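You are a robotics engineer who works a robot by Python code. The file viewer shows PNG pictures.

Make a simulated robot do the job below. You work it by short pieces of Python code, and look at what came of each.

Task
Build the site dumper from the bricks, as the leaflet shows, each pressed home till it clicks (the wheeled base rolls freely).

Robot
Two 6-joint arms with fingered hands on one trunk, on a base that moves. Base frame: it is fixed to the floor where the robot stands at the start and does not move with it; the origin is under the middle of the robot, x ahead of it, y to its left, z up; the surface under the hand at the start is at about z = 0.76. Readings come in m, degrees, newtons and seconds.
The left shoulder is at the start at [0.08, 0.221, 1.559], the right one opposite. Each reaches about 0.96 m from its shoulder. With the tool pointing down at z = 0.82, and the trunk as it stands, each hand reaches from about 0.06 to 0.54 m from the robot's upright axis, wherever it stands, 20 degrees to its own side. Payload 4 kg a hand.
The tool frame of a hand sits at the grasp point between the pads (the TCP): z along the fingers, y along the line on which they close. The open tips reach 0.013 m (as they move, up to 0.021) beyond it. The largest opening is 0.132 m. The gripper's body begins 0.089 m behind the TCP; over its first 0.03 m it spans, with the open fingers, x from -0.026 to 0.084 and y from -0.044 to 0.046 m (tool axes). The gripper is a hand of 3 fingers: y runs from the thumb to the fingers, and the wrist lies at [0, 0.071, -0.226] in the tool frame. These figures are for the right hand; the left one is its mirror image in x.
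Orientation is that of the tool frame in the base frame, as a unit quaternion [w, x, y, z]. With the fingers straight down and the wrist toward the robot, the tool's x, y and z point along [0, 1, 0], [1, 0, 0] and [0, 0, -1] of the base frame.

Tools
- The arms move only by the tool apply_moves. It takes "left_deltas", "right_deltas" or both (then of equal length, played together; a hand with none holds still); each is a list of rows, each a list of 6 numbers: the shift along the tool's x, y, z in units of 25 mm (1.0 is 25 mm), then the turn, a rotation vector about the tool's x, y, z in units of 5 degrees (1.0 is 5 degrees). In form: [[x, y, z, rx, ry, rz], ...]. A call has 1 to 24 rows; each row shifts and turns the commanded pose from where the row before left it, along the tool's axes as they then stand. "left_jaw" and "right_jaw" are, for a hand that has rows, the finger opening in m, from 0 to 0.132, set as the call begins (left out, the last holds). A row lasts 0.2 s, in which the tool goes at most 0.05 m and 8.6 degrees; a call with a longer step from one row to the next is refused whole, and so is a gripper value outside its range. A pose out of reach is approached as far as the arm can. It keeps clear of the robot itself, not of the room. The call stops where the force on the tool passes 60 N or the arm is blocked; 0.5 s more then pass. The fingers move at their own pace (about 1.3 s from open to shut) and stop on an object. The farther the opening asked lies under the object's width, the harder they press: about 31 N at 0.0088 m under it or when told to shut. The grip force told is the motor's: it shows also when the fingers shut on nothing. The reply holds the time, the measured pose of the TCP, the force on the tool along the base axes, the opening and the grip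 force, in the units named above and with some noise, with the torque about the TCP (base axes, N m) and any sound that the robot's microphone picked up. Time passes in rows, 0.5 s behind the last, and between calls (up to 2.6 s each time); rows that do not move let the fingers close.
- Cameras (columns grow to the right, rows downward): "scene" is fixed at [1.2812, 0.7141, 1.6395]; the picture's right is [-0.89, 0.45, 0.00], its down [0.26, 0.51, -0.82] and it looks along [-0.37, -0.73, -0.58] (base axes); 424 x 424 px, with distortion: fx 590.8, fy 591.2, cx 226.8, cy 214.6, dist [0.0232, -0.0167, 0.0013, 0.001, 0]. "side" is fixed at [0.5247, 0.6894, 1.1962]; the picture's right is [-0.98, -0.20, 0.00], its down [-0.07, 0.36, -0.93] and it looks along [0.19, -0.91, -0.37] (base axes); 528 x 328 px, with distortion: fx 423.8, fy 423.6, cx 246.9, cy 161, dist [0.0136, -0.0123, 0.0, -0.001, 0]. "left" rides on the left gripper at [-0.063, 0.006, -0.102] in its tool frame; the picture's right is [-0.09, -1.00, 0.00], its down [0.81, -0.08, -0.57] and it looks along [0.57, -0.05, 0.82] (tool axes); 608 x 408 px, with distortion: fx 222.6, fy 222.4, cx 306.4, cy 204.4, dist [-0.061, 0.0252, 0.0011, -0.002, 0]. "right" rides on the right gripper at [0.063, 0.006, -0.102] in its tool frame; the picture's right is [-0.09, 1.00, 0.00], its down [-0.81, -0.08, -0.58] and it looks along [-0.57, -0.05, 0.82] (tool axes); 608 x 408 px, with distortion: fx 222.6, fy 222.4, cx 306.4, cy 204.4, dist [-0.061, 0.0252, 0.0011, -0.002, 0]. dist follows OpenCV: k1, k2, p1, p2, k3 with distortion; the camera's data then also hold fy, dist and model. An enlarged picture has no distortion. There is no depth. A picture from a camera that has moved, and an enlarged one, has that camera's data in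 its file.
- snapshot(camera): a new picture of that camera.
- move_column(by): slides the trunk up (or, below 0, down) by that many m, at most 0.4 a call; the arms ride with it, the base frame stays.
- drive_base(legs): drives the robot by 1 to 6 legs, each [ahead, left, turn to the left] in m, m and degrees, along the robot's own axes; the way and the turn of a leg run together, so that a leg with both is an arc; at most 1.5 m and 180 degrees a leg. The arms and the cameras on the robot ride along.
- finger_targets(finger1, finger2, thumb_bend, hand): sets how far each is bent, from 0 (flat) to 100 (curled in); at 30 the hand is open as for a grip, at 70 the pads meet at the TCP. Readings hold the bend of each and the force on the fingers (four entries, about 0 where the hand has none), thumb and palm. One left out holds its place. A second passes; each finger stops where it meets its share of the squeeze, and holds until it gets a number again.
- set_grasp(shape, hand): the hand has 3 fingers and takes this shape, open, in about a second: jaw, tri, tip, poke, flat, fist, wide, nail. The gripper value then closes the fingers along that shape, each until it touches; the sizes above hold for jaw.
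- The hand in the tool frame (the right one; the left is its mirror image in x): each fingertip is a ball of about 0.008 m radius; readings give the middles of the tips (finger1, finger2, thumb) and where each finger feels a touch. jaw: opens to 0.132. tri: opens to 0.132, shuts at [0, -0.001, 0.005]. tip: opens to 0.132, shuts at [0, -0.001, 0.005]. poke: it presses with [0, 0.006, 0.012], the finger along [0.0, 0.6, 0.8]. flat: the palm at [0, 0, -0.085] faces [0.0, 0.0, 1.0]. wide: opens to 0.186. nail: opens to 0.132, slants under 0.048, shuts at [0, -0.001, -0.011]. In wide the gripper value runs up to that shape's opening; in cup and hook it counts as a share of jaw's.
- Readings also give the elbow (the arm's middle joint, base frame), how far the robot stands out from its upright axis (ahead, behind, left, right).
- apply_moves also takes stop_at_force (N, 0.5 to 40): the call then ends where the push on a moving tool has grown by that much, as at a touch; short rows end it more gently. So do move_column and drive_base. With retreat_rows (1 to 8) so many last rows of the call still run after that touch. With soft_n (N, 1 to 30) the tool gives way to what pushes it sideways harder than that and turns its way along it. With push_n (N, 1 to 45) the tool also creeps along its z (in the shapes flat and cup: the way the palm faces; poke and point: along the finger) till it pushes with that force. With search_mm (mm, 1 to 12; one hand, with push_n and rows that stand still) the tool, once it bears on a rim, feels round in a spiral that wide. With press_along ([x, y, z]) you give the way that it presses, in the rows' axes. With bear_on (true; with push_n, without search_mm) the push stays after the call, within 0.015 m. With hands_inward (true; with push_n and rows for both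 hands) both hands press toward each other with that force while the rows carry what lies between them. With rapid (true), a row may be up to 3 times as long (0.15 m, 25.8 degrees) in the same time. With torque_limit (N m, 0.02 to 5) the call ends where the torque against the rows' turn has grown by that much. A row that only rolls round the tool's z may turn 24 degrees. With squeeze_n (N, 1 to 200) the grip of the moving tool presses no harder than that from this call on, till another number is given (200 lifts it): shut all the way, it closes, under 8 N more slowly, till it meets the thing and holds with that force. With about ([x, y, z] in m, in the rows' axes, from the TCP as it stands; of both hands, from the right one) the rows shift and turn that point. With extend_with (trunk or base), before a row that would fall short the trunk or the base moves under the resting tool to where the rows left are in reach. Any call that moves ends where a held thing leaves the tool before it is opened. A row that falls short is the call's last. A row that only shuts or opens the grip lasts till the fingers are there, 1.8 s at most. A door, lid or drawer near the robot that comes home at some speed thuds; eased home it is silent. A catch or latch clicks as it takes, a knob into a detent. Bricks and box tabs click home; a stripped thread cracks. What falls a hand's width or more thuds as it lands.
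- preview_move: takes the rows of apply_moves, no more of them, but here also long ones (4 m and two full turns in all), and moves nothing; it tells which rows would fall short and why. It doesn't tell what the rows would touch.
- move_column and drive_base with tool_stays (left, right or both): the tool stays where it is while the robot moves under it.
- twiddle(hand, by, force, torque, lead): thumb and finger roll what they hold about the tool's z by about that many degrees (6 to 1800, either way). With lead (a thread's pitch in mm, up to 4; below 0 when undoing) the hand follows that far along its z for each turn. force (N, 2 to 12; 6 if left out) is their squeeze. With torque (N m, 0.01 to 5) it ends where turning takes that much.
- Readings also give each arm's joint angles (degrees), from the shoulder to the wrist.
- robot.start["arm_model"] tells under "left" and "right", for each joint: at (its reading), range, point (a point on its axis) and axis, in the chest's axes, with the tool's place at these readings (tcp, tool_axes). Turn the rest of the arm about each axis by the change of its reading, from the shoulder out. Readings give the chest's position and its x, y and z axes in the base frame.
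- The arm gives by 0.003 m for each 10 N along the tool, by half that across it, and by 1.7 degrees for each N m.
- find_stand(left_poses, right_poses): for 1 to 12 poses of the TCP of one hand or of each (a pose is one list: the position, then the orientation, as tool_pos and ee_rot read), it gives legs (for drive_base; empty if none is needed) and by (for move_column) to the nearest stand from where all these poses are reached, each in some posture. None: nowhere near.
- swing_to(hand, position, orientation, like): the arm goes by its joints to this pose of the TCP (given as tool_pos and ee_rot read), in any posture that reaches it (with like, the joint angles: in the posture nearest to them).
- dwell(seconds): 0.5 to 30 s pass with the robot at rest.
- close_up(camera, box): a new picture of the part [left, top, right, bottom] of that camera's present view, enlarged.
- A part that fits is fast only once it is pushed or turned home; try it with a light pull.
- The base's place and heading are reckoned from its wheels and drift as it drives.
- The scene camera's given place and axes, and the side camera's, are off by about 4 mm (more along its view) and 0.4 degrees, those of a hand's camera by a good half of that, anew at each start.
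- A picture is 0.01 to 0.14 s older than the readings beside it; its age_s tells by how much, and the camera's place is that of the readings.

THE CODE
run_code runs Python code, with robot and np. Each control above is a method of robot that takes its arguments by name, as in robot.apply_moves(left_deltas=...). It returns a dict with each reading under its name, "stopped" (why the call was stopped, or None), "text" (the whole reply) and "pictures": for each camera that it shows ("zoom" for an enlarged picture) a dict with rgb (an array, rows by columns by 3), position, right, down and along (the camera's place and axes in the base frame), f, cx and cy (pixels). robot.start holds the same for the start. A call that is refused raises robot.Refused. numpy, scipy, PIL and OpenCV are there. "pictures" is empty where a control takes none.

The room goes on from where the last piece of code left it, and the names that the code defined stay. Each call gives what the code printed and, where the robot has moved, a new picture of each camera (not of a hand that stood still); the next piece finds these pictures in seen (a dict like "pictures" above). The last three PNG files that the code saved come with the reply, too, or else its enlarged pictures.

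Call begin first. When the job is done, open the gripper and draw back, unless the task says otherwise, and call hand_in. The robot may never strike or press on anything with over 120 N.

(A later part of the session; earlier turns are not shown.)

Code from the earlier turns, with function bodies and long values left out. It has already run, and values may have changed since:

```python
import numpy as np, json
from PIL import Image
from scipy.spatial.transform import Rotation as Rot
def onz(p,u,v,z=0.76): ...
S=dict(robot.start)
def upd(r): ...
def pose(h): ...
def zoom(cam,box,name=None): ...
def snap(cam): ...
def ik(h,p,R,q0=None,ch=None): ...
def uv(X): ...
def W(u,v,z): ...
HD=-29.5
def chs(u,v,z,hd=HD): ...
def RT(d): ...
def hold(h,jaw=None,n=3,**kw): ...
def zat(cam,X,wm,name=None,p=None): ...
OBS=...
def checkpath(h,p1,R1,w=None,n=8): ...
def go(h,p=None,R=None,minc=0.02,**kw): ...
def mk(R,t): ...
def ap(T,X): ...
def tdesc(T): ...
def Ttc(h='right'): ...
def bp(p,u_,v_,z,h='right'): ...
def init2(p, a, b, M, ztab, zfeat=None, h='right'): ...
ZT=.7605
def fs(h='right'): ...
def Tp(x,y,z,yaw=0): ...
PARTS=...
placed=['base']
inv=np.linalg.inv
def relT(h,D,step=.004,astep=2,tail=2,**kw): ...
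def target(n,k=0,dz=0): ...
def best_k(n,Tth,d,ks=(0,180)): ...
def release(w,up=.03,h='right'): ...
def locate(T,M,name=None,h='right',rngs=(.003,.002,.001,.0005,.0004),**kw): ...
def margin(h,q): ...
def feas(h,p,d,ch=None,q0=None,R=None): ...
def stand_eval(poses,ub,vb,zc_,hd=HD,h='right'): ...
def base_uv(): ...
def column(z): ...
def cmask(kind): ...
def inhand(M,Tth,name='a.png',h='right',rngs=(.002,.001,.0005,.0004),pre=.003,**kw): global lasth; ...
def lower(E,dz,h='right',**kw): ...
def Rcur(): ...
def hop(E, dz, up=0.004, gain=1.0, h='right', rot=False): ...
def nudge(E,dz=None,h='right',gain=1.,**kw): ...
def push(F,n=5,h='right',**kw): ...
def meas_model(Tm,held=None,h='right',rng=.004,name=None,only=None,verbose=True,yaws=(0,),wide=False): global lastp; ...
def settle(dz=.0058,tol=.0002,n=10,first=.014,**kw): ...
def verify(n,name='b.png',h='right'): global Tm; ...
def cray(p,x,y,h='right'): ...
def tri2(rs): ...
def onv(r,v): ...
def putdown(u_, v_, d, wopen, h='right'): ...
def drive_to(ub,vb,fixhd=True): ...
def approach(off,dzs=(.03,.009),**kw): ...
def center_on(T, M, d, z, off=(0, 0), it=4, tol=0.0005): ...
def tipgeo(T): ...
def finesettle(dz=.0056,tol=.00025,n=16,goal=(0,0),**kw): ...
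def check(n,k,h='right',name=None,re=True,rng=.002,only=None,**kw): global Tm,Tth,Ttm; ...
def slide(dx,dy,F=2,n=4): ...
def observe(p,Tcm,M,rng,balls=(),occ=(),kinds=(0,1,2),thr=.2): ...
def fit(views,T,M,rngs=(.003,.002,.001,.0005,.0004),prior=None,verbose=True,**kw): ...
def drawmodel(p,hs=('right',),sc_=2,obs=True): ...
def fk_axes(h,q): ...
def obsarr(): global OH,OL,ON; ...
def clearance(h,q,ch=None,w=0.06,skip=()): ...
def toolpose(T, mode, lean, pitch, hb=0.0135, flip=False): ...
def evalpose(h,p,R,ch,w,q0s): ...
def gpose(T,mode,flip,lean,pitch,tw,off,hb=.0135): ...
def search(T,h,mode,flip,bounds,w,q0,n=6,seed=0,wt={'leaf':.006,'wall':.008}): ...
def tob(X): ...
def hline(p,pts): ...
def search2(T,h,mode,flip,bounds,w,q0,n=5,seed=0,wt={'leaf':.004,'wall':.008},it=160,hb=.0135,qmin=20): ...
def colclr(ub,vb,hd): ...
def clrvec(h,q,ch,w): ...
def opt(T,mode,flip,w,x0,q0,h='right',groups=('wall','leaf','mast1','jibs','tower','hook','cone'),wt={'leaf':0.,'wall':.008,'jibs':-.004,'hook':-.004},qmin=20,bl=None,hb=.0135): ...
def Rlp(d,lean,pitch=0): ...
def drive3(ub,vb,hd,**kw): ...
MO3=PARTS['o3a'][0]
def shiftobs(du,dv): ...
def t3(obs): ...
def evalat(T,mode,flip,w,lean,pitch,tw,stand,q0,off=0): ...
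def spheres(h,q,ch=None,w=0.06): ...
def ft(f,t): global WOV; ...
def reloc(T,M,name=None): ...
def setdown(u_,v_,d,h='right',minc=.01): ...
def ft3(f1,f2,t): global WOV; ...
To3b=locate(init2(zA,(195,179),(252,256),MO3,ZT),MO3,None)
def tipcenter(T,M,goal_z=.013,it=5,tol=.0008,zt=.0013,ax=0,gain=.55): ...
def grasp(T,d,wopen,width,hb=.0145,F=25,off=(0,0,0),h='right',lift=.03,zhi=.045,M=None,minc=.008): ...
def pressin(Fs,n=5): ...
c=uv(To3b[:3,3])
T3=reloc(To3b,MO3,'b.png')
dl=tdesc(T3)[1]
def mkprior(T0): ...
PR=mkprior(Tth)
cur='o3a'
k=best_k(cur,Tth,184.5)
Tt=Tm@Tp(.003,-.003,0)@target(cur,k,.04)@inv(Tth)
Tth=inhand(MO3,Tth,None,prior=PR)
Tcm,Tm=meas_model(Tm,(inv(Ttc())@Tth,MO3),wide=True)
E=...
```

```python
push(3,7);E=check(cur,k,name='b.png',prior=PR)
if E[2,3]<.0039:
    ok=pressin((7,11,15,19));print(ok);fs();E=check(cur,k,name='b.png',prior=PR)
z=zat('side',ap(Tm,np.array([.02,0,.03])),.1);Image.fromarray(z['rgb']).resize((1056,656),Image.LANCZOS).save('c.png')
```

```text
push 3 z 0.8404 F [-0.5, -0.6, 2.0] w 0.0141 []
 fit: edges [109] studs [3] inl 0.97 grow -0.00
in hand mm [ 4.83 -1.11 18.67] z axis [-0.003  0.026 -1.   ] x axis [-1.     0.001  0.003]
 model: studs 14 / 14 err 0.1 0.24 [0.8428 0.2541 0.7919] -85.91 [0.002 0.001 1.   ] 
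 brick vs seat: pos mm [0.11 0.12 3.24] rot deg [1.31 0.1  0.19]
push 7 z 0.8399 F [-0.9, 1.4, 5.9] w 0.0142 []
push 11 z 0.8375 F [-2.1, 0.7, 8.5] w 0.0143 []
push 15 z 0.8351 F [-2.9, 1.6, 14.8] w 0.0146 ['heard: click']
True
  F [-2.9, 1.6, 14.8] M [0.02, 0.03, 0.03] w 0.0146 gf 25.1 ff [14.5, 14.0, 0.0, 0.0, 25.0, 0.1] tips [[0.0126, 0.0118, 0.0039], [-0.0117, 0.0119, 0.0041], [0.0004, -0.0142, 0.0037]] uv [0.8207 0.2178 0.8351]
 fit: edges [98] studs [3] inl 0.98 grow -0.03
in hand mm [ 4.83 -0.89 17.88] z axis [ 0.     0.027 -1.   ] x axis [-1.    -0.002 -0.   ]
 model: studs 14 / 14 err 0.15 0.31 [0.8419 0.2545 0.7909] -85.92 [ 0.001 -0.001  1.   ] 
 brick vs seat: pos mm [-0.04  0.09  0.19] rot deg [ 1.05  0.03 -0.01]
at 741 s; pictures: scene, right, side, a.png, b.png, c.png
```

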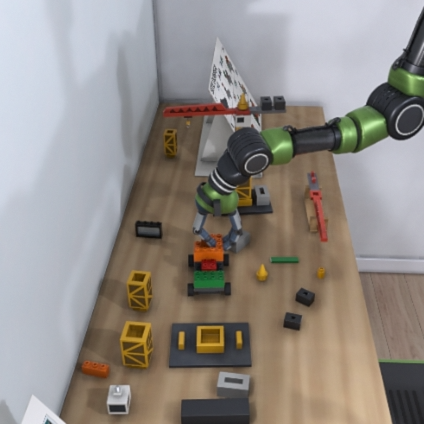

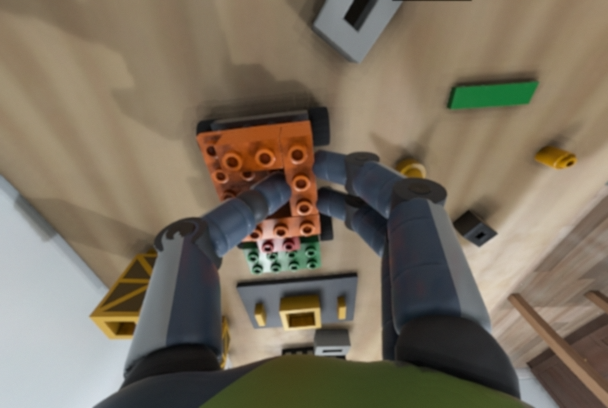

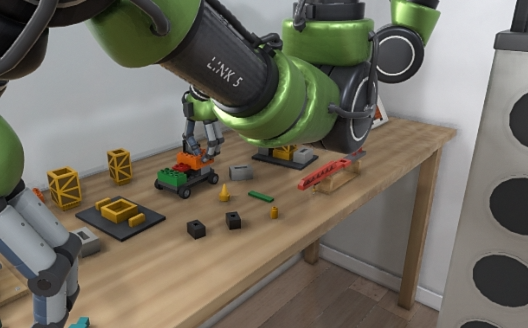

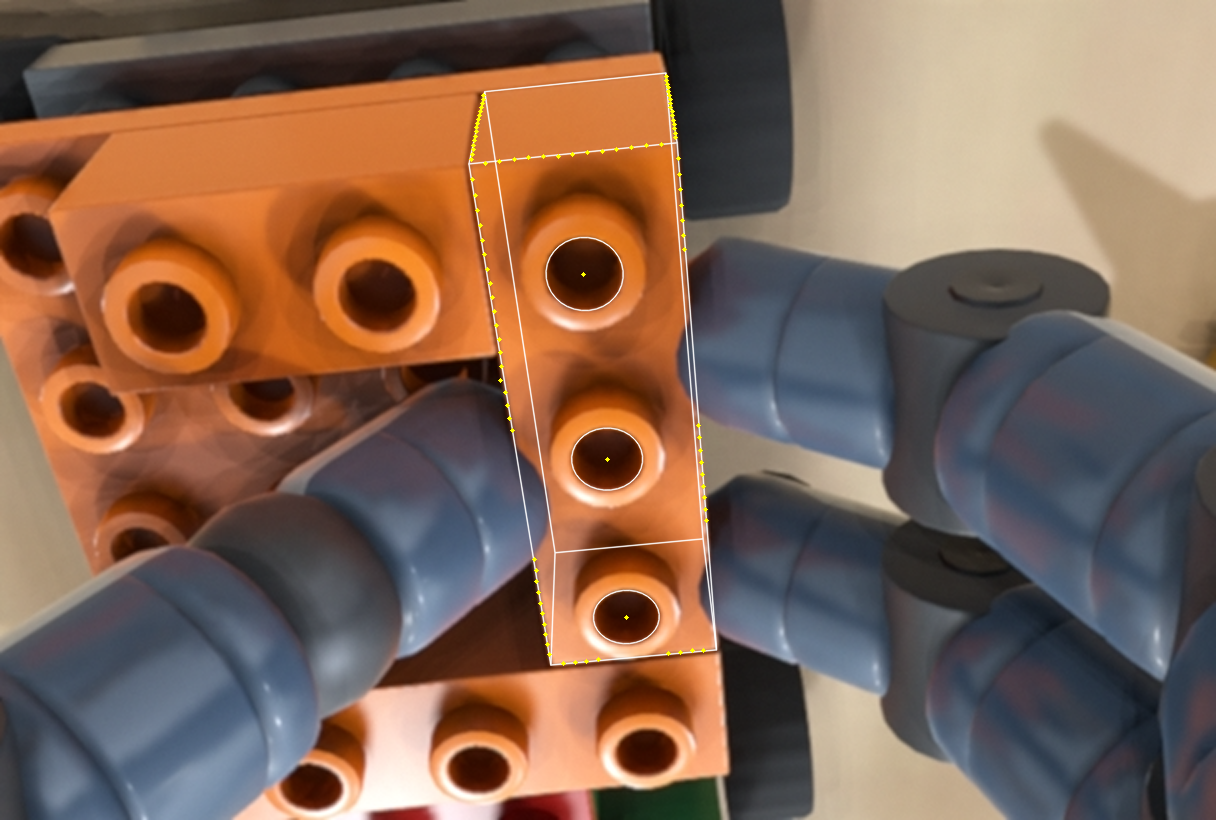

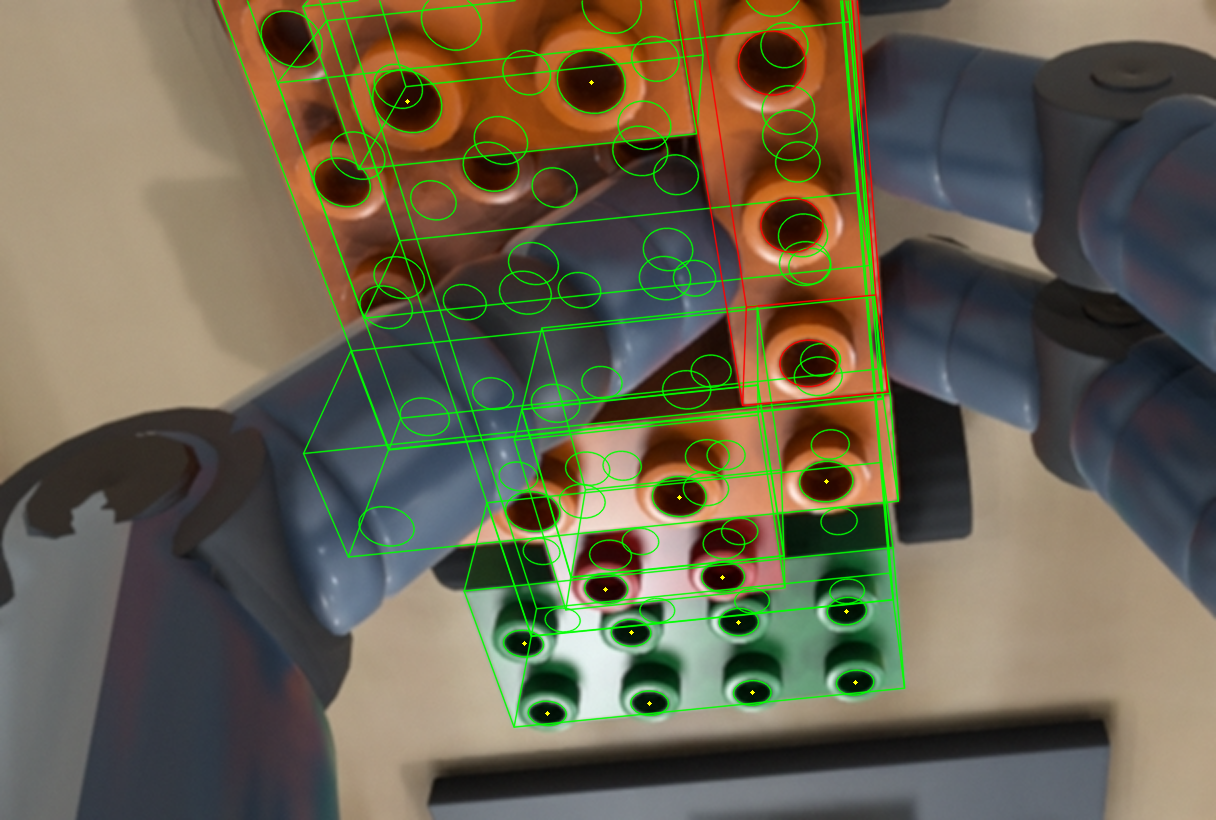

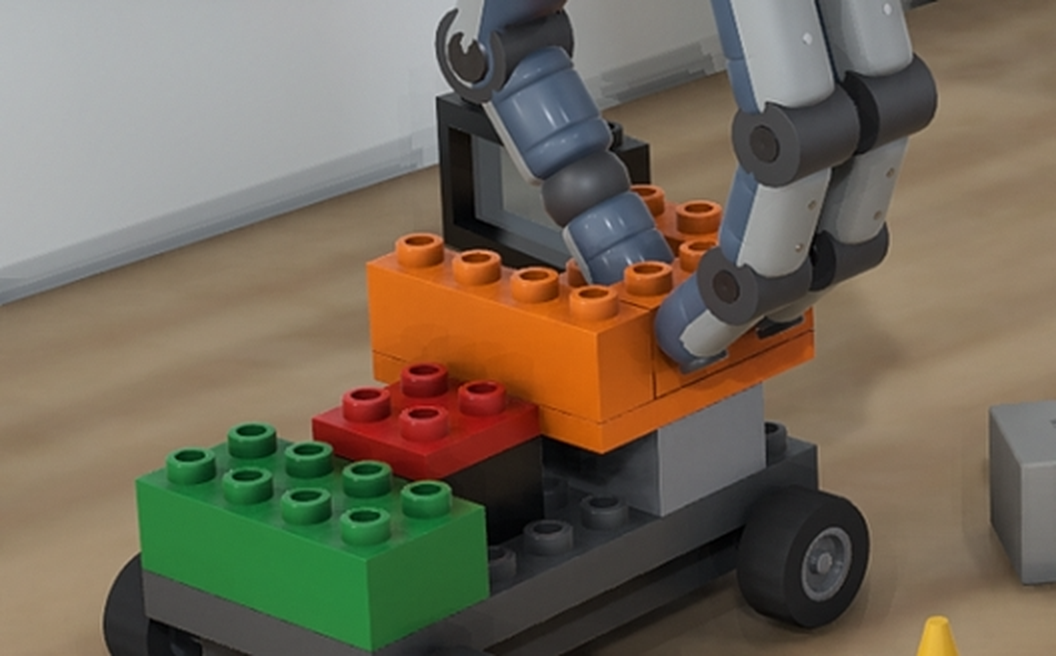

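```python
push(20);E=check(cur,k,prior=PR)
release(.026,.04);placed.append('o3a');hold('right',.10,6);verify('o3a')
z=zat('side',ap(Tm,np.array([.02,0,.03])),.1);Image.fromarray(z['rgb']).resize((1056,656),Image.LANCZOS).save('c.png')
```

```text
push 20 z 0.8354 F [-4.0, 1.2, 19.9] w 0.0162 []
 fit: edges [100] studs [3] inl 0.99 grow -0.01
in hand mm [ 4.83  0.02 17.16] z axis [-0.     0.039 -0.999] x axis [-1.    -0.002  0.   ]
 model: studs 14 / 14 err 0.15 0.45 [0.8427 0.2542 0.7914] -85.84 [-0.001 -0.001  1.   ] 
 brick vs seat: pos mm [-0.06  0.02  0.02] rot deg [0.3  0.04 0.04]
released [-0.8, 1.1, 1.1] []
[]
 wide search: shift mm [0.  1.5 0. ] yaw 0 score 4.66 vs 2.53
 model: studs 18 / 20 err 0.09 1.08 [0.843  0.2544 0.7924] -85.91 [-0.001 -0.002  1.   ] 
 VERIFY o3a (height over seat, sideways) mm per stud: [(0.1, 0.1), (0.1, 0.1), (0.0, 0.1)]
at 751 s; pictures: scene, right, side, b.png, a.png, c.png
```

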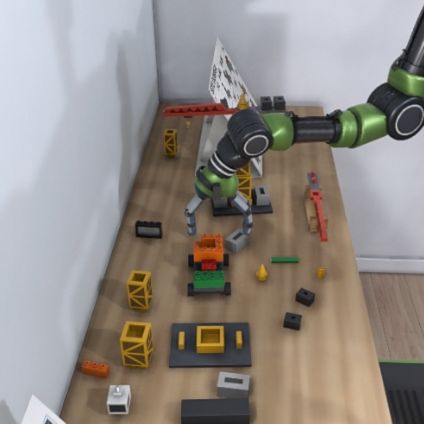

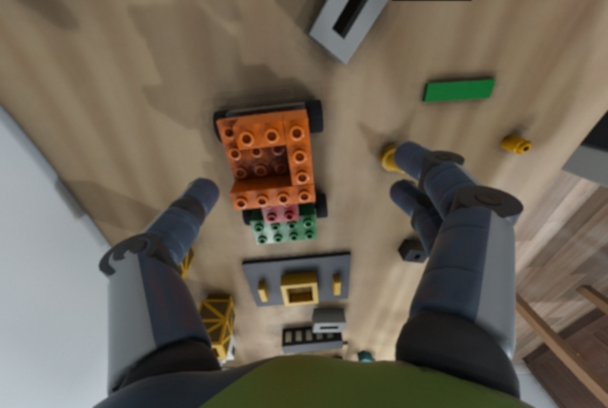

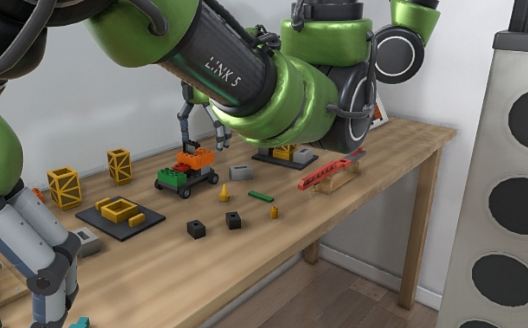

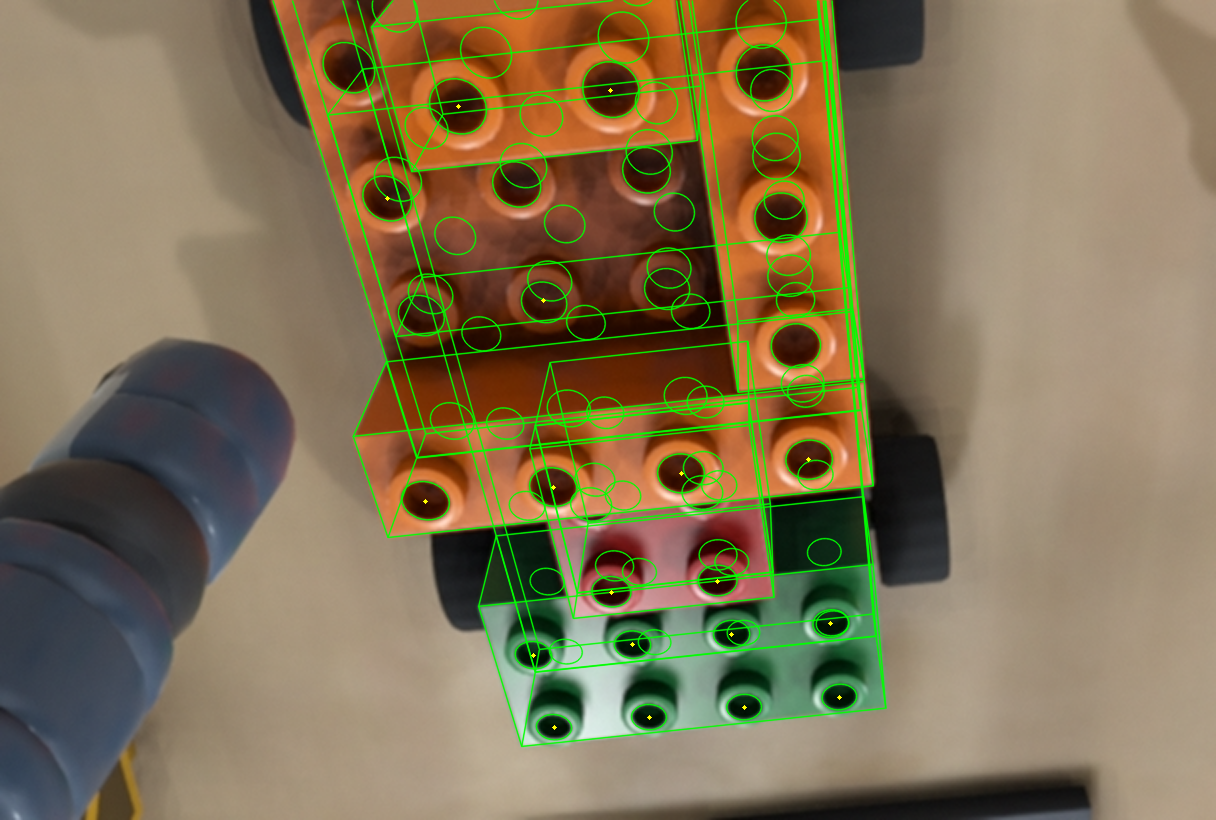

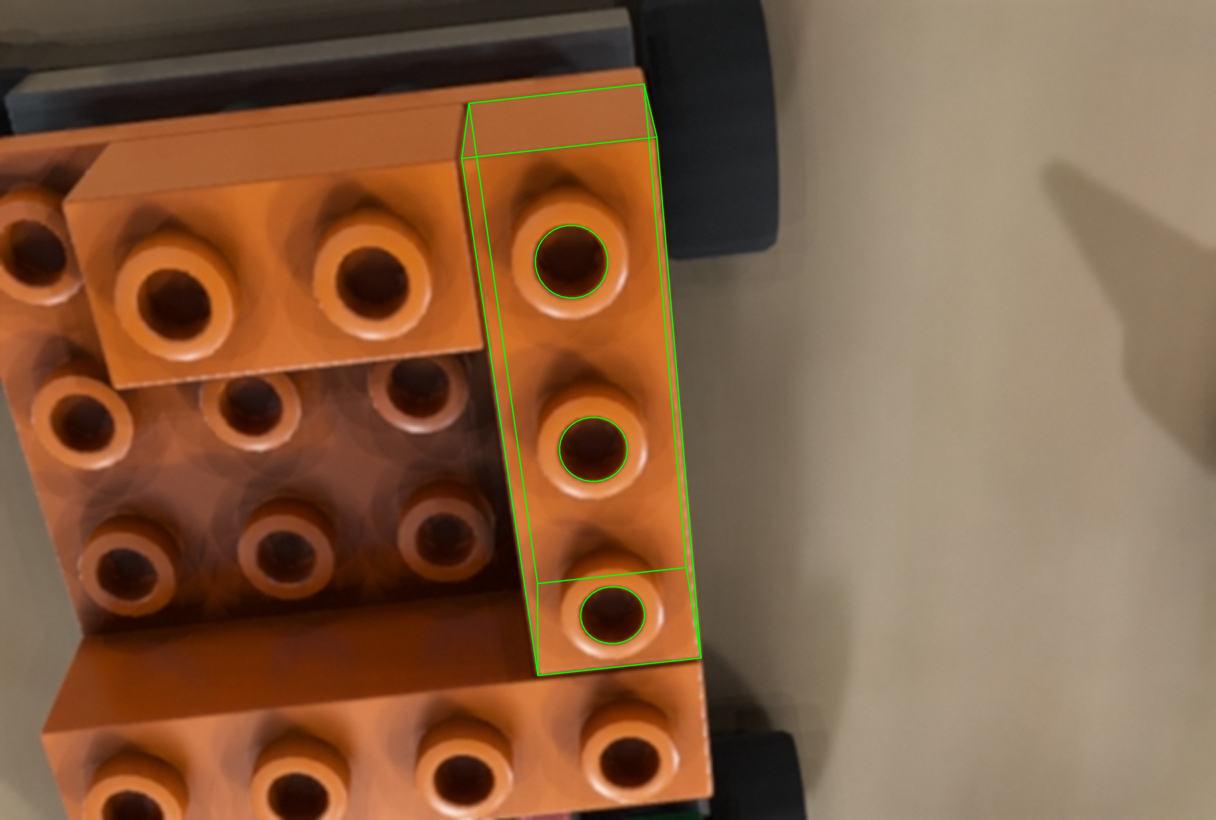

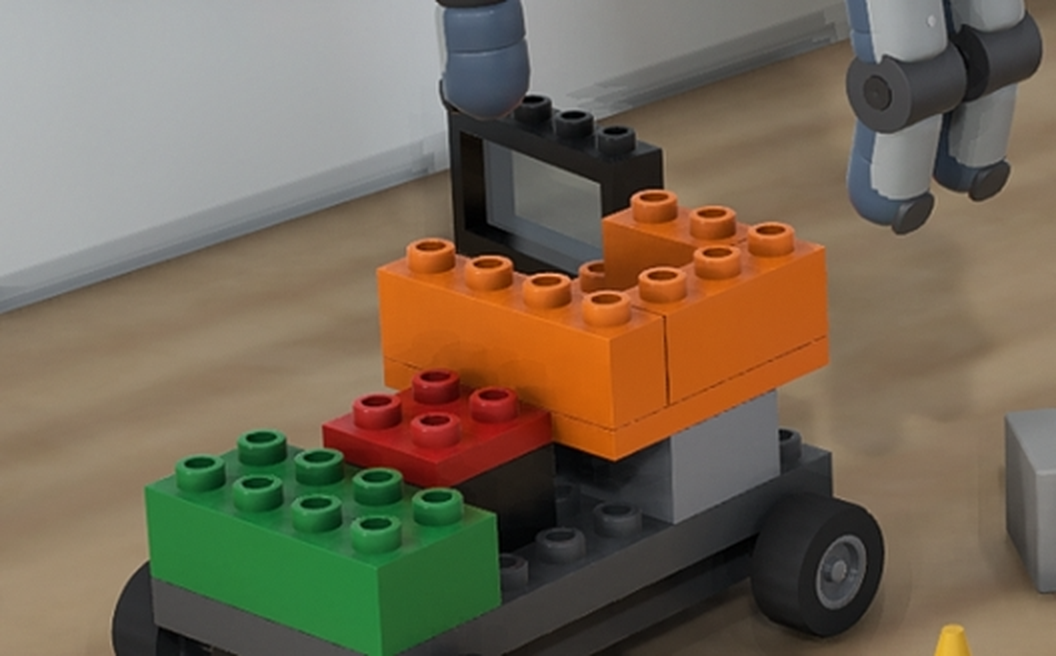

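```python
column(1.53)
go('right',W(.83,.30,.97),RT(150),minc=.03)
drive3(.34,.50,HD)
print(uv(pose('right')[0]),S['right_joint angles'])
P=W(.93,.53,.96);Rr=Rlp(115,8);print(checkpath('right',P,Rr))
go('right',P,Rr,minc=.035,jaw=.12);hold('right',None,2)
pA=snap('right');zA=zat('right',W(1.0,.53,.79),.3);Image.fromarray(zA['rgb']).resize((1216,820),Image.LANCZOS).save('a.png')
zS=zoom('scene',[60,310,174,424]);Image.fromarray(zS['rgb']).resize((848,848),Image.LANCZOS).save('b.png')
```

```text
column None 1.5307
right t 753.9 p [ 0.8715 -0.145   0.9687] z [-0.004 -0.001 -1.   ] yaw_y 120.38 F [-0.5, -0.4, -0.1] w 0.1006 gf 0.1 stop None
drove None (array([0.3485, 0.5019]), -30.5) [] hand [0.8939 0.5397 0.97  ]
[0.8939 0.5397 0.97  ] [-36.5, 19.4, 0.0, 78.1, -36.7, -81.3, -113.2]
((0.09, 'mast3', 'tip'), 1.6691599073936014e-10, array([-35.3486,  26.4896,   0.    ,  64.3682, -43.743 , -91.9239, -78.7553]))
right t 758.5 p [1.0689 0.004  0.96  ] z [ 0.119 -0.069 -0.991] yaw_y 85.19 F [0.6, -0.8, 0.9] w 0.1206 gf 0.0 stop None
at 759 s; pictures: scene, right, left, side, a.png, b.png
```

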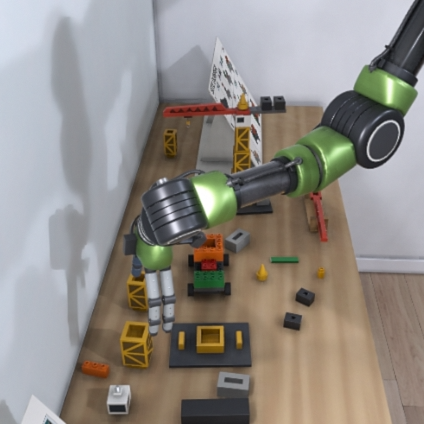

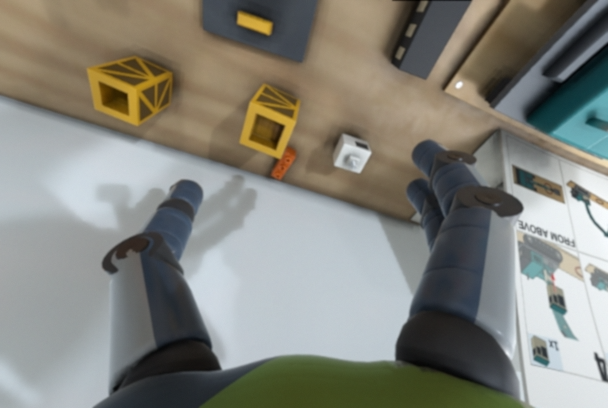

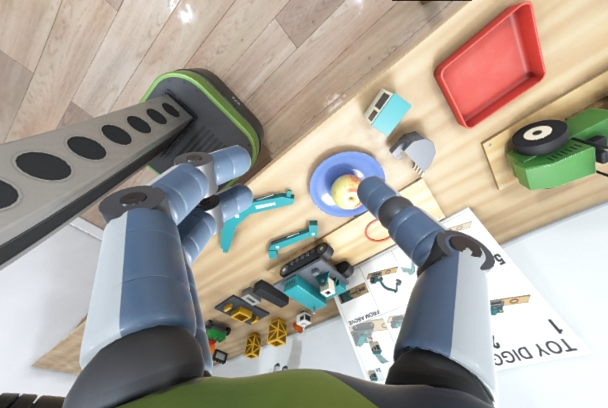

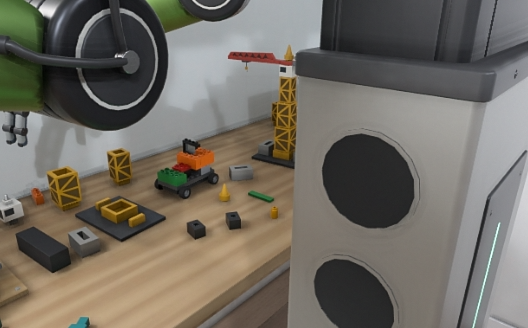

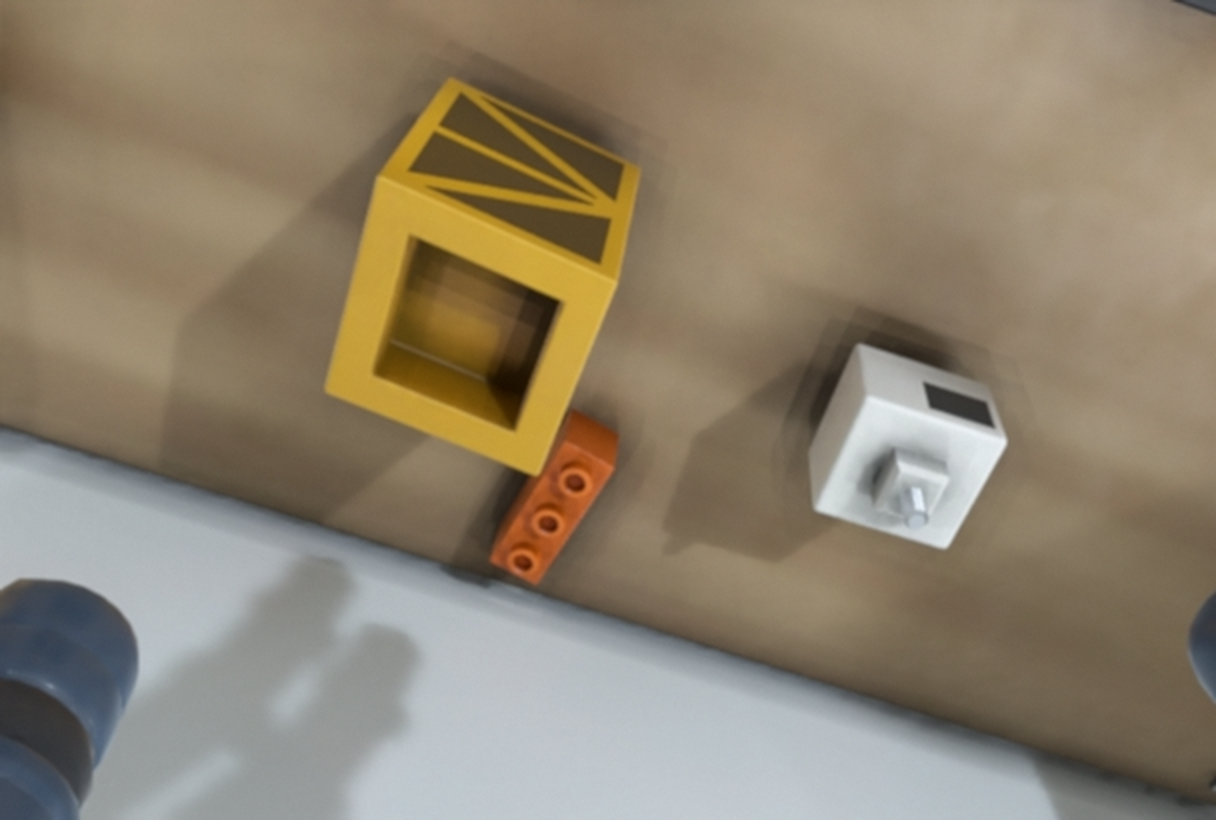

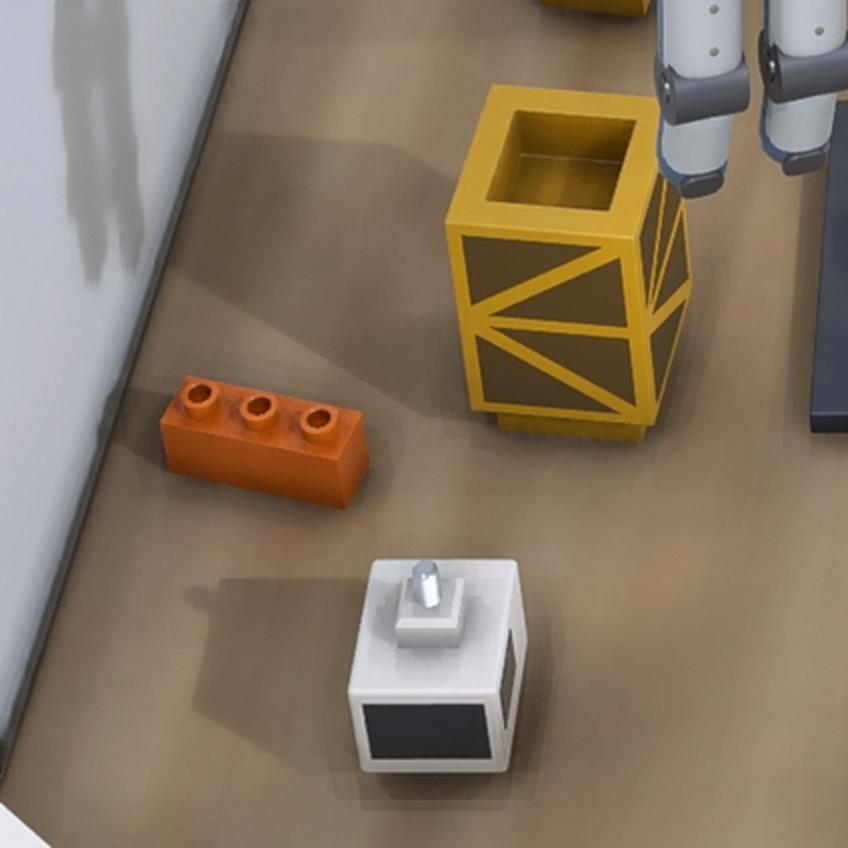

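```python
Tn=locate(init2(zA,(575/2,481/2),(523/2,560/2),MO3,ZT),MO3,'a.png')
for zt in(.832,.838,.844):
    print('mast top',zt,[uv(bp(zA,x/2,y/2,zt))[:2].round(3).tolist() for x,y in((378,176),(616,279),(539,475),(327,391))])
for zt in(.772,.776): print('mast bottom',zt,[uv(bp(zA,x/2,y/2,zt))[:2].round(3).tolist() for x,y in((452,78),(640,167))])
print('cab bottom',[uv(bp(zA,x/2,y/2,ZT+.003))[:2].round(3).tolist() for x,y in((860,344),(987,388))])
for zt in(.79,.80): print('cab top',zt,[uv(bp(zA,x/2,y/2,zt))[:2].round(3).tolist() for x,y in((868,393),(1007,440),(945,548),(814,510))])
print('edge',[uv(bp(zA,x/2,y/2,ZT))[:2].round(4).tolist() for x,y in((4,428),(600,612),(1200,800))])
print('leaflet2 foot',[uv(onz(pA,x,y,ZT+.003)).round(3).tolist() for x,y in((500,129),(410,220),(608,170))])
pl=snap('left');print('leaflet2 top',t3([(pl,334,283,0),(pA,500,129,0)]))
p2=snap('scene');print('top corner ray',[uv(onz(p2,33,396,z)).round(3).tolist() for z in(1.0,1.025,1.05)])
print('mast2',[uv(onz(pA,x,y,.838)).round(3).tolist() for x,y in((87,68),(137,86),(138,126),(96,108))])
```

```text
fit: edges [191] studs [3] inl 0.97 grow -0.03
located [1.0402 0.5261 0.7601] -12.32 [-0.002  0.002  1.   ]
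mast top 0.832 [[0.944, 0.473], [0.947, 0.521], [0.995, 0.518], [0.992, 0.47]]
mast top 0.838 [[0.941, 0.474], [0.944, 0.521], [0.992, 0.518], [0.988, 0.471]]
mast top 0.844 [[0.939, 0.475], [0.942, 0.521], [0.988, 0.518], [0.985, 0.472]]
mast bottom 0.772 [[0.94, 0.475], [0.944, 0.521]]
mast bottom 0.776 [[0.939, 0.475], [0.943, 0.521]]
cab bottom [[0.969, 0.591], [0.968, 0.629]]
cab top 0.79 [[0.969, 0.591], [0.968, 0.63], [1.004, 0.631], [1.005, 0.593]]
cab top 0.8 [[0.965, 0.588], [0.964, 0.626], [0.998, 0.627], [1.0, 0.59]]
edge [[1.0818, 0.3671], [1.0827, 0.5524], [1.0851, 0.7847]]
leaflet2 foot [[0.885, 0.779, 0.764], [1.075, 0.777, 0.764], [0.879, 0.974, 0.764]]
leaflet2 top (array([0.8921, 0.7859, 0.7658]), [0.0095, 0.0095])
top corner ray [[1.038, 0.766, 1.0], [1.027, 0.785, 1.025], [1.016, 0.804, 1.05]]
mast2 [[0.961, 0.328, 0.838], [0.962, 0.369, 0.838], [1.005, 0.363, 0.838], [0.999, 0.325, 0.838]]
at 759 s; pictures: a.png
```

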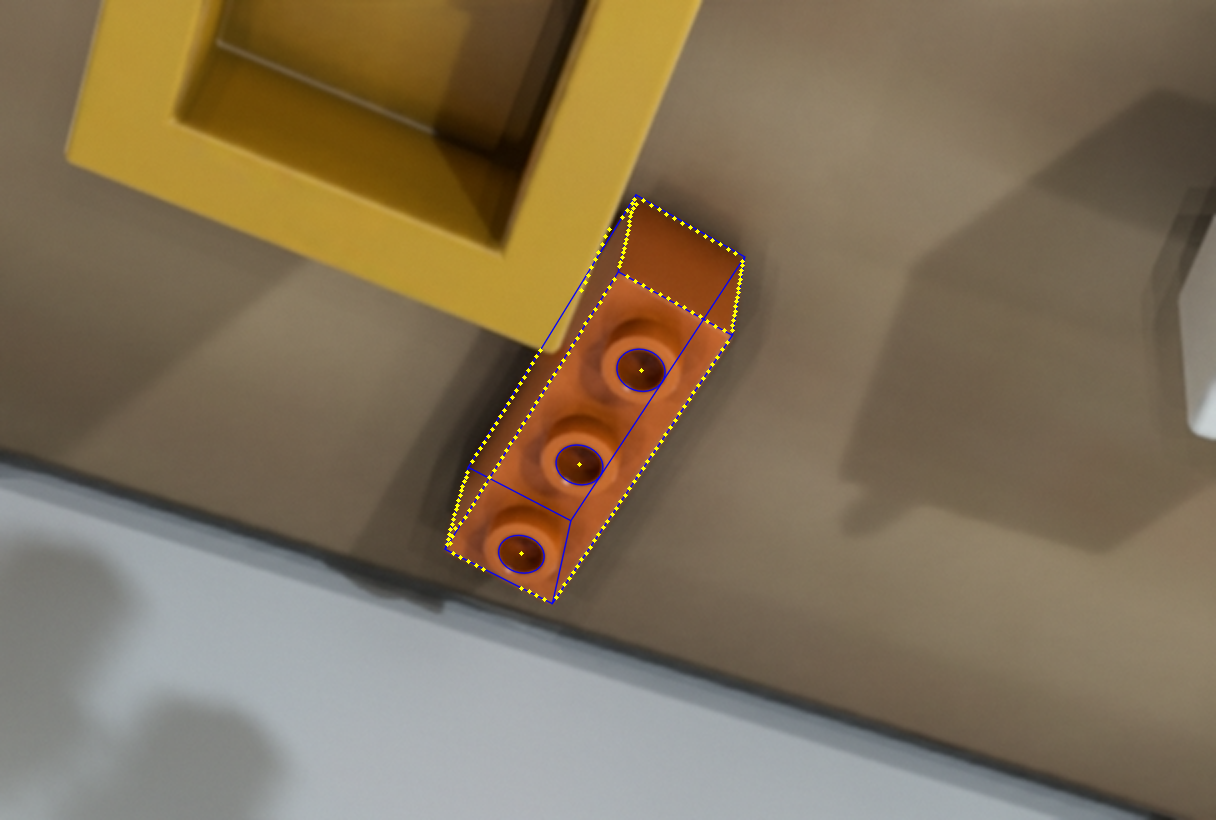

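```python
OBS['wall']=([1.085,-2,0],[1.3,2,3]);OBS['mast3']=([.938,.470,.76],[.992,.523,.843]);OBS['cab']=([.965,.588,.76],[1.007,.633,.795]);OBS['cabpeg']=([.975,.60,.79],[.997,.621,.82])
OBS['mast2']=([.958,.322,.76],[1.007,.372,.843]);OBS['leaflet2']=([.88,.77,.76],[1.08,1.3,1.035]);obsarr()
def evalat2(T,mode,flip,w,lean,pitch,tw,stand,q0,off=0,hb=.0145):
    ch=chs(*stand[:3],HD+stand[3]);p,R=gpose(T,mode,flip,lean,pitch,tw,off,hb=hb);q,e=ik('right',p,R,q0,ch)
    print(stand,lean,tw,'e %.4f'%e,q.round(0).astype(int).tolist(),clearance('right',q,ch,w,skip=('table',))[:4],'L',clearance('left',np.array(S['left_joint angles']),ch,.06)[0]);return q
print('d',(tdesc(Tn)[1]%180+90+180)%360)
for stand in((.44,.58,1.50,0),(.42,.60,1.50,15)):
    for lean,tw in((8,0),(10,0),(12,0),(10,5)):
        evalat2(Tn,'across',1,.034,lean,0,tw,stand,[-20,30,0,40,-36,-80,-60],off=.004)
print('placing')
Tth_b=mk(np.diag([1.,-1,-1]),[-.0045,0,.019]);kb=best_k('o3b',Tth_b,4.5)
for stand in((.28,.25,1.48,0),(.30,.25,1.50,0),(.34,.25,1.54,0),(.38,.3,1.57,0),(.30,.45,1.5,0),(.33,.55,1.5,0),(.36,.60,1.52,0),(.4,.65,1.52,0),(.38,.7,1.5,0)):
    ch=chs(*stand[:3],HD+stand[3]);out=[]
    for dz in(0,.035):
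        Tt=Tm@target('o3b',kb,dz)@inv(Tth_b);q,e=ik('right',Tt[:3,3],Tt[:3,:3],[0,30,0,40,0,-95,0],ch);out+=[round(e,4),q.round(0).astype(int).tolist()]
    print(stand,out,clearance('right',q,ch,.03)[:2])
```

```text
d 77.68
(0.44, 0.58, 1.5, 0) 8 0 e 0.0173 [-25, 42, 0, 12, -35, -74, -34] [(0.003, 'mast3', 'prox'), (0.016, 'cab', 'dip'), (0.019, 'cabpeg', 'pip'), (0.021, 'wall', 'wrist')] L (0.163, 'excav', 'tip')
(0.44, 0.58, 1.5, 0) 10 0 e 0.0138 [-25, 41, 0, 12, -36, -73, -32] [(0.002, 'mast3', 'prox'), (0.016, 'cab', 'dip'), (0.018, 'cabpeg', 'pip'), (0.025, 'wall', 'wrist')] L (0.163, 'excav', 'tip')
(0.44, 0.58, 1.5, 0) 12 0 e 0.0105 [-26, 41, 0, 12, -37, -73, -31] [(0.001, 'mast3', 'prox'), (0.017, 'cab', 'dip'), (0.018, 'cabpeg', 'pip'), (0.026, 'wall', 'dip')] L (0.163, 'excav', 'tip')
(0.44, 0.58, 1.5, 0) 10 5 e 0.0117 [-26, 41, 0, 12, -38, -72, -35] [(0.007, 'mast3', 'prox'), (0.015, 'cab', 'dip'), (0.015, 'cabpeg', 'pip'), (0.028, 'wall', 'wrist')] L (0.163, 'excav', 'tip')
(0.42, 0.6, 1.5, 15) 8 0 e 0.0000 [-7, 29, 0, 34, -35, -83, -42] [(0.004, 'wall', 'wrist'), (0.011, 'mast3', 'prox'), (0.02, 'cab', 'dip'), (0.024, 'cabpeg', 'pip')] L (0.236, 'excav', 'elbow')
(0.42, 0.6, 1.5, 15) 10 0 e 0.0000 [-7, 27, 0, 37, -36, -83, -42] [(0.008, 'mast3', 'prox'), (0.012, 'wall', 'wrist'), (0.019, 'cab', 'dip'), (0.022, 'cabpeg', 'pip')] L (0.236, 'excav', 'elbow')
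(0.42, 0.6, 1.5, 15) 12 0 e 0.0000 [-8, 25, 0, 41, -36, -83, -41] [(0.006, 'mast3', 'prox'), (0.018, 'cab', 'pip'), (0.02, 'wall', 'dip'), (0.021, 'cabpeg', 'pip')] L (0.236, 'excav', 'elbow')
(0.42, 0.6, 1.5, 15) 10 5 e 0.0000 [-8, 26, 0, 39, -38, -82, -45] [(0.012, 'mast3', 'prox'), (0.016, 'cab', 'pip'), (0.018, 'cabpeg', 'pip'), (0.018, 'wall', 'wrist')] L (0.236, 'excav', 'elbow')
placing
(0.28, 0.25, 1.48, 0) [0.0155, [-18, 50, 0, 12, 9, -98, 12], 0.0027, [-18, 52, 0, 12, 10, -103, 13]] [(0.093, 'wall', 'wrist'), (0.095, 'cw1', 'tip')]
(0.3, 0.25, 1.5, 0) [0.0129, [-19, 48, 0, 12, 10, -96, 13], 0.0, [-19, 47, 0, 18, 10, -104, 14]] [(0.089, 'wall', 'wrist'), (0.095, 'cw1', 'tip')]
(0.34, 0.25, 1.54, 0) [0.01, [-20, 43, 0, 12, 11, -92, 13], 0.0, [-20, 38, 0, 29, 11, -105, 15]] [(0.089, 'wall', 'wrist'), (0.095, 'cw1', 'tip')]
(0.38, 0.3, 1.57, 0) [0.0, [-17, 33, 0, 25, 8, -97, 11], 0.0, [-17, 25, 0, 45, 9, -109, 12]] [(0.09, 'wall', 'wrist'), (0.095, 'cw1', 'tip')]
(0.3, 0.45, 1.5, 0) [0.0, [1, 39, 0, 27, -3, -106, -5], 0.0066, [1, 36, 0, 39, -3, -115, -5]] [(0.089, 'wall', 'wrist'), (0.091, 'mast2', 'dip')]
(0.33, 0.55, 1.5, 0) [0.0, [11, 32, 0, 40, -10, -111, -16], 0.0153, [11, 32, 0, 44, -11, -115, -17]] [(0.082, 'wall', 'wrist'), (0.087, 'cw1', 'tip')]
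(0.36, 0.6, 1.52, 0) [0.0, [17, 30, 0, 40, -14, -108, -21], 0.0041, [17, 27, 0, 51, -15, -115, -23]] [(0.089, 'wall', 'wrist'), (0.092, 'cw1', 'tip')]
(0.4, 0.65, 1.52, 0) [0.0, [24, 24, 0, 49, -19, -109, -29], 0.0055, [24, 22, 0, 58, -20, -115, -31]] [(0.088, 'wall', 'wrist'), (0.091, 'cw1', 'tip')]
(0.38, 0.7, 1.5, 0) [0.0, [28, 33, 0, 39, -21, -106, -32], 0.0, [28, 29, 0, 51, -22, -114, -35]] [(0.087, 'wall', 'wrist'), (0.095, 'cw1', 'tip')]
at 759 s; pictures: none, as the robot has not moved
```

```python
for lean,tw,off in((9,10,.002),(9,14,.002),(8,14,.003),(10,12,0.)):
    evalat2(Tn,'across',1,.036,lean,0,tw,(.42,.60,1.50,15),[-20,30,0,40,-36,-80,-60],off=off)
Tth_b=mk(Rot.from_euler('x',3,degrees=True).as_matrix()@np.diag([1.,-1,-1]),[-.0045,0,.019]);print(Tth_b[:3,2])
out=[]
for ub in(.36,.42,.47):
  for vb in(.6,.75,.85,.95):
    for z in(1.46,1.50,1.54,1.575):
      for hd in(0,20):
        ch=chs(ub,vb,z,HD+hd);qs=[];em=0
        for dz in(0,.035):
            Tt=Tm@target('o3b',kb,dz)@inv(Tth_b);q,e=ik('right',Tt[:3,3],Tt[:3,:3],[30,30,0,40,-20,-95,-20],ch);qs.append(q);em=max(em,e)
        if em<1e-4: out.append((round(min((qs[0][3]-25)/2.5,115+qs[1][5]),1),(ub,vb,z,hd),qs[0].round(0).astype(int).tolist(),int(qs[1][5]),clearance('left',np.array(S['left_joint angles']),ch,.06)[0],clearance('right',qs[0],ch,.03)[0]))
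for o in sorted(out,reverse=True)[:10]: print(o)
```

```text
(0.42, 0.6, 1.5, 15) 9 10 e 0.0000 [-8, 26, 0, 39, -40, -80, -49] [(0.014, 'cab', 'pip'), (0.014, 'mast3', 'cam'), (0.016, 'cabpeg', 'pip'), (0.016, 'wall', 'box')] L (0.236, 'excav', 'elbow')
(0.42, 0.6, 1.5, 15) 9 14 e 0.0000 [-8, 25, 0, 41, -41, -79, -52] [(0.012, 'cab', 'pip'), (0.013, 'mast3', 'cam'), (0.014, 'cabpeg', 'pip'), (0.016, 'wall', 'box')] L (0.236, 'excav', 'elbow')
(0.42, 0.6, 1.5, 15) 8 14 e 0.0000 [-8, 25, 0, 40, -41, -79, -53] [(0.012, 'cab', 'pip'), (0.013, 'cabpeg', 'pip'), (0.014, 'wall', 'box'), (0.015, 'mast3', 'cam')] L (0.236, 'excav', 'elbow')
(0.42, 0.6, 1.5, 15) 10 12 e 0.0000 [-8, 25, 0, 41, -41, -79, -50] [(0.012, 'mast3', 'cam'), (0.013, 'cab', 'pip'), (0.016, 'cabpeg', 'pip'), (0.016, 'wall', 'box')] L (0.236, 'excav', 'elbow')
[ 0.      0.0523 -0.9986]
(np.float64(10.5), (0.47, 0.75, 1.54, 20), [68, 17, 0, 58, -29, -98, -50], -104, (0.25, 'excav', 'elbow'), (0.069, 'cw1', 'tip'))
(np.float64(8.4), (0.42, 0.75, 1.54, 20), [64, 24, 0, 46, -27, -97, -45], -103, (0.279, 'excav', 'elbow'), (0.069, 'cw1', 'tip'))
(np.float64(8.2), (0.47, 0.75, 1.575, 20), [68, 21, 0, 46, -28, -91, -46], -98, (0.281, 'excav', 'elbow'), (0.069, 'cw1', 'tip'))
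(np.float64(8.0), (0.47, 0.75, 1.54, 0), [39, 22, 0, 50, -25, -100, -41], -106, (0.185, 'excav', 'tip'), (0.069, 'cw1', 'tip'))
(np.float64(7.7), (0.36, 0.6, 1.575, 20), [45, 20, 0, 46, -17, -99, -27], -107, (0.345, 'excav', 'elbow'), (0.069, 'cw1', 'tip'))
(np.float64(7.6), (0.47, 0.85, 1.46, 20), [75, 28, 0, 54, -32, -102, -60], -107, (0.186, 'excav', 'elbow'), (0.069, 'cw1', 'tip'))
(np.float64(6.8), (0.47, 0.85, 1.5, 20), [75, 31, 0, 42, -31, -94, -56], -100, (0.217, 'excav', 'elbow'), (0.069, 'cw1', 'tip'))
(np.float64(6.7), (0.42, 0.85, 1.46, 20), [71, 35, 0, 42, -30, -99, -54], -106, (0.222, 'excav', 'elbow'), (0.069, 'cw1', 'tip'))
(np.float64(6.6), (0.36, 0.75, 1.5, 20), [59, 32, 0, 41, -25, -101, -42], -108, (0.293, 'excav', 'elbow'), (0.069, 'cw1', 'tip'))
(np.float64(5.9), (0.42, 0.6, 1.575, 0), [20, 19, 0, 48, -14, -101, -23], -109, (0.237, 'excav', 'tip'), (0.069, 'cw1', 'tip'))
at 759 s; pictures: none, as the robot has not moved
```

```python
go('right',W(.95,.53,.94),Rlp(95,10),minc=.035,jaw=.036)
drive3(.42,.61,HD+20,tool_stays='right')
r=upd(robot.move_column(by=float(1.51-S['chest position'][2]),tool_stays='right'));print(r['stopped'],S['chest position'],S['right_joint angles'])
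pg,Rg=gpose(Tn,'across',1,9,0,9,.0035,hb=.0148);g=uv(pg);print(g)
go('right',W(g[0]-.02,g[1],.885),Rg,minc=.025,step=.015);hold('right',None,2)
T3=reloc(Tn,MO3,'a.png');d=uv(T3[:3,3])-uv(Tn[:3,3]);print('shift',d)
```

```text
right t 760.1 p [ 1.0882 -0.0046  0.941 ] z [ 0.151 -0.092 -0.984] yaw_y 65.56 F [1.0, 0.1, 0.3] w 0.0513 gf 5.4 stop None
turned None
drove None (array([0.4148, 0.6048]), -9.4) [] hand [0.9481 0.5292 0.9399]
None [0.664, 0.3248, 1.513] [-6.9, -1.0, 0.0, 101.5, -43.0, -105.0, -74.2]
[1.036  0.5268 0.7797]
right t 769.6 p [ 1.1434 -0.0416  0.8844] z [ 0.138 -0.076 -0.988] yaw_y 57.07 F [-0.6, -0.2, 0.3] w 0.0355 gf 0.0 stop None
 fit: edges [92] studs [3] inl 0.98 grow -0.04
located [1.0393 0.526  0.7601] -12.26 [-0.001  0.002  1.   ]
shift [-0.0008 -0.     -0.    ]
at 770 s; pictures: scene, right, left, side, a.png
```

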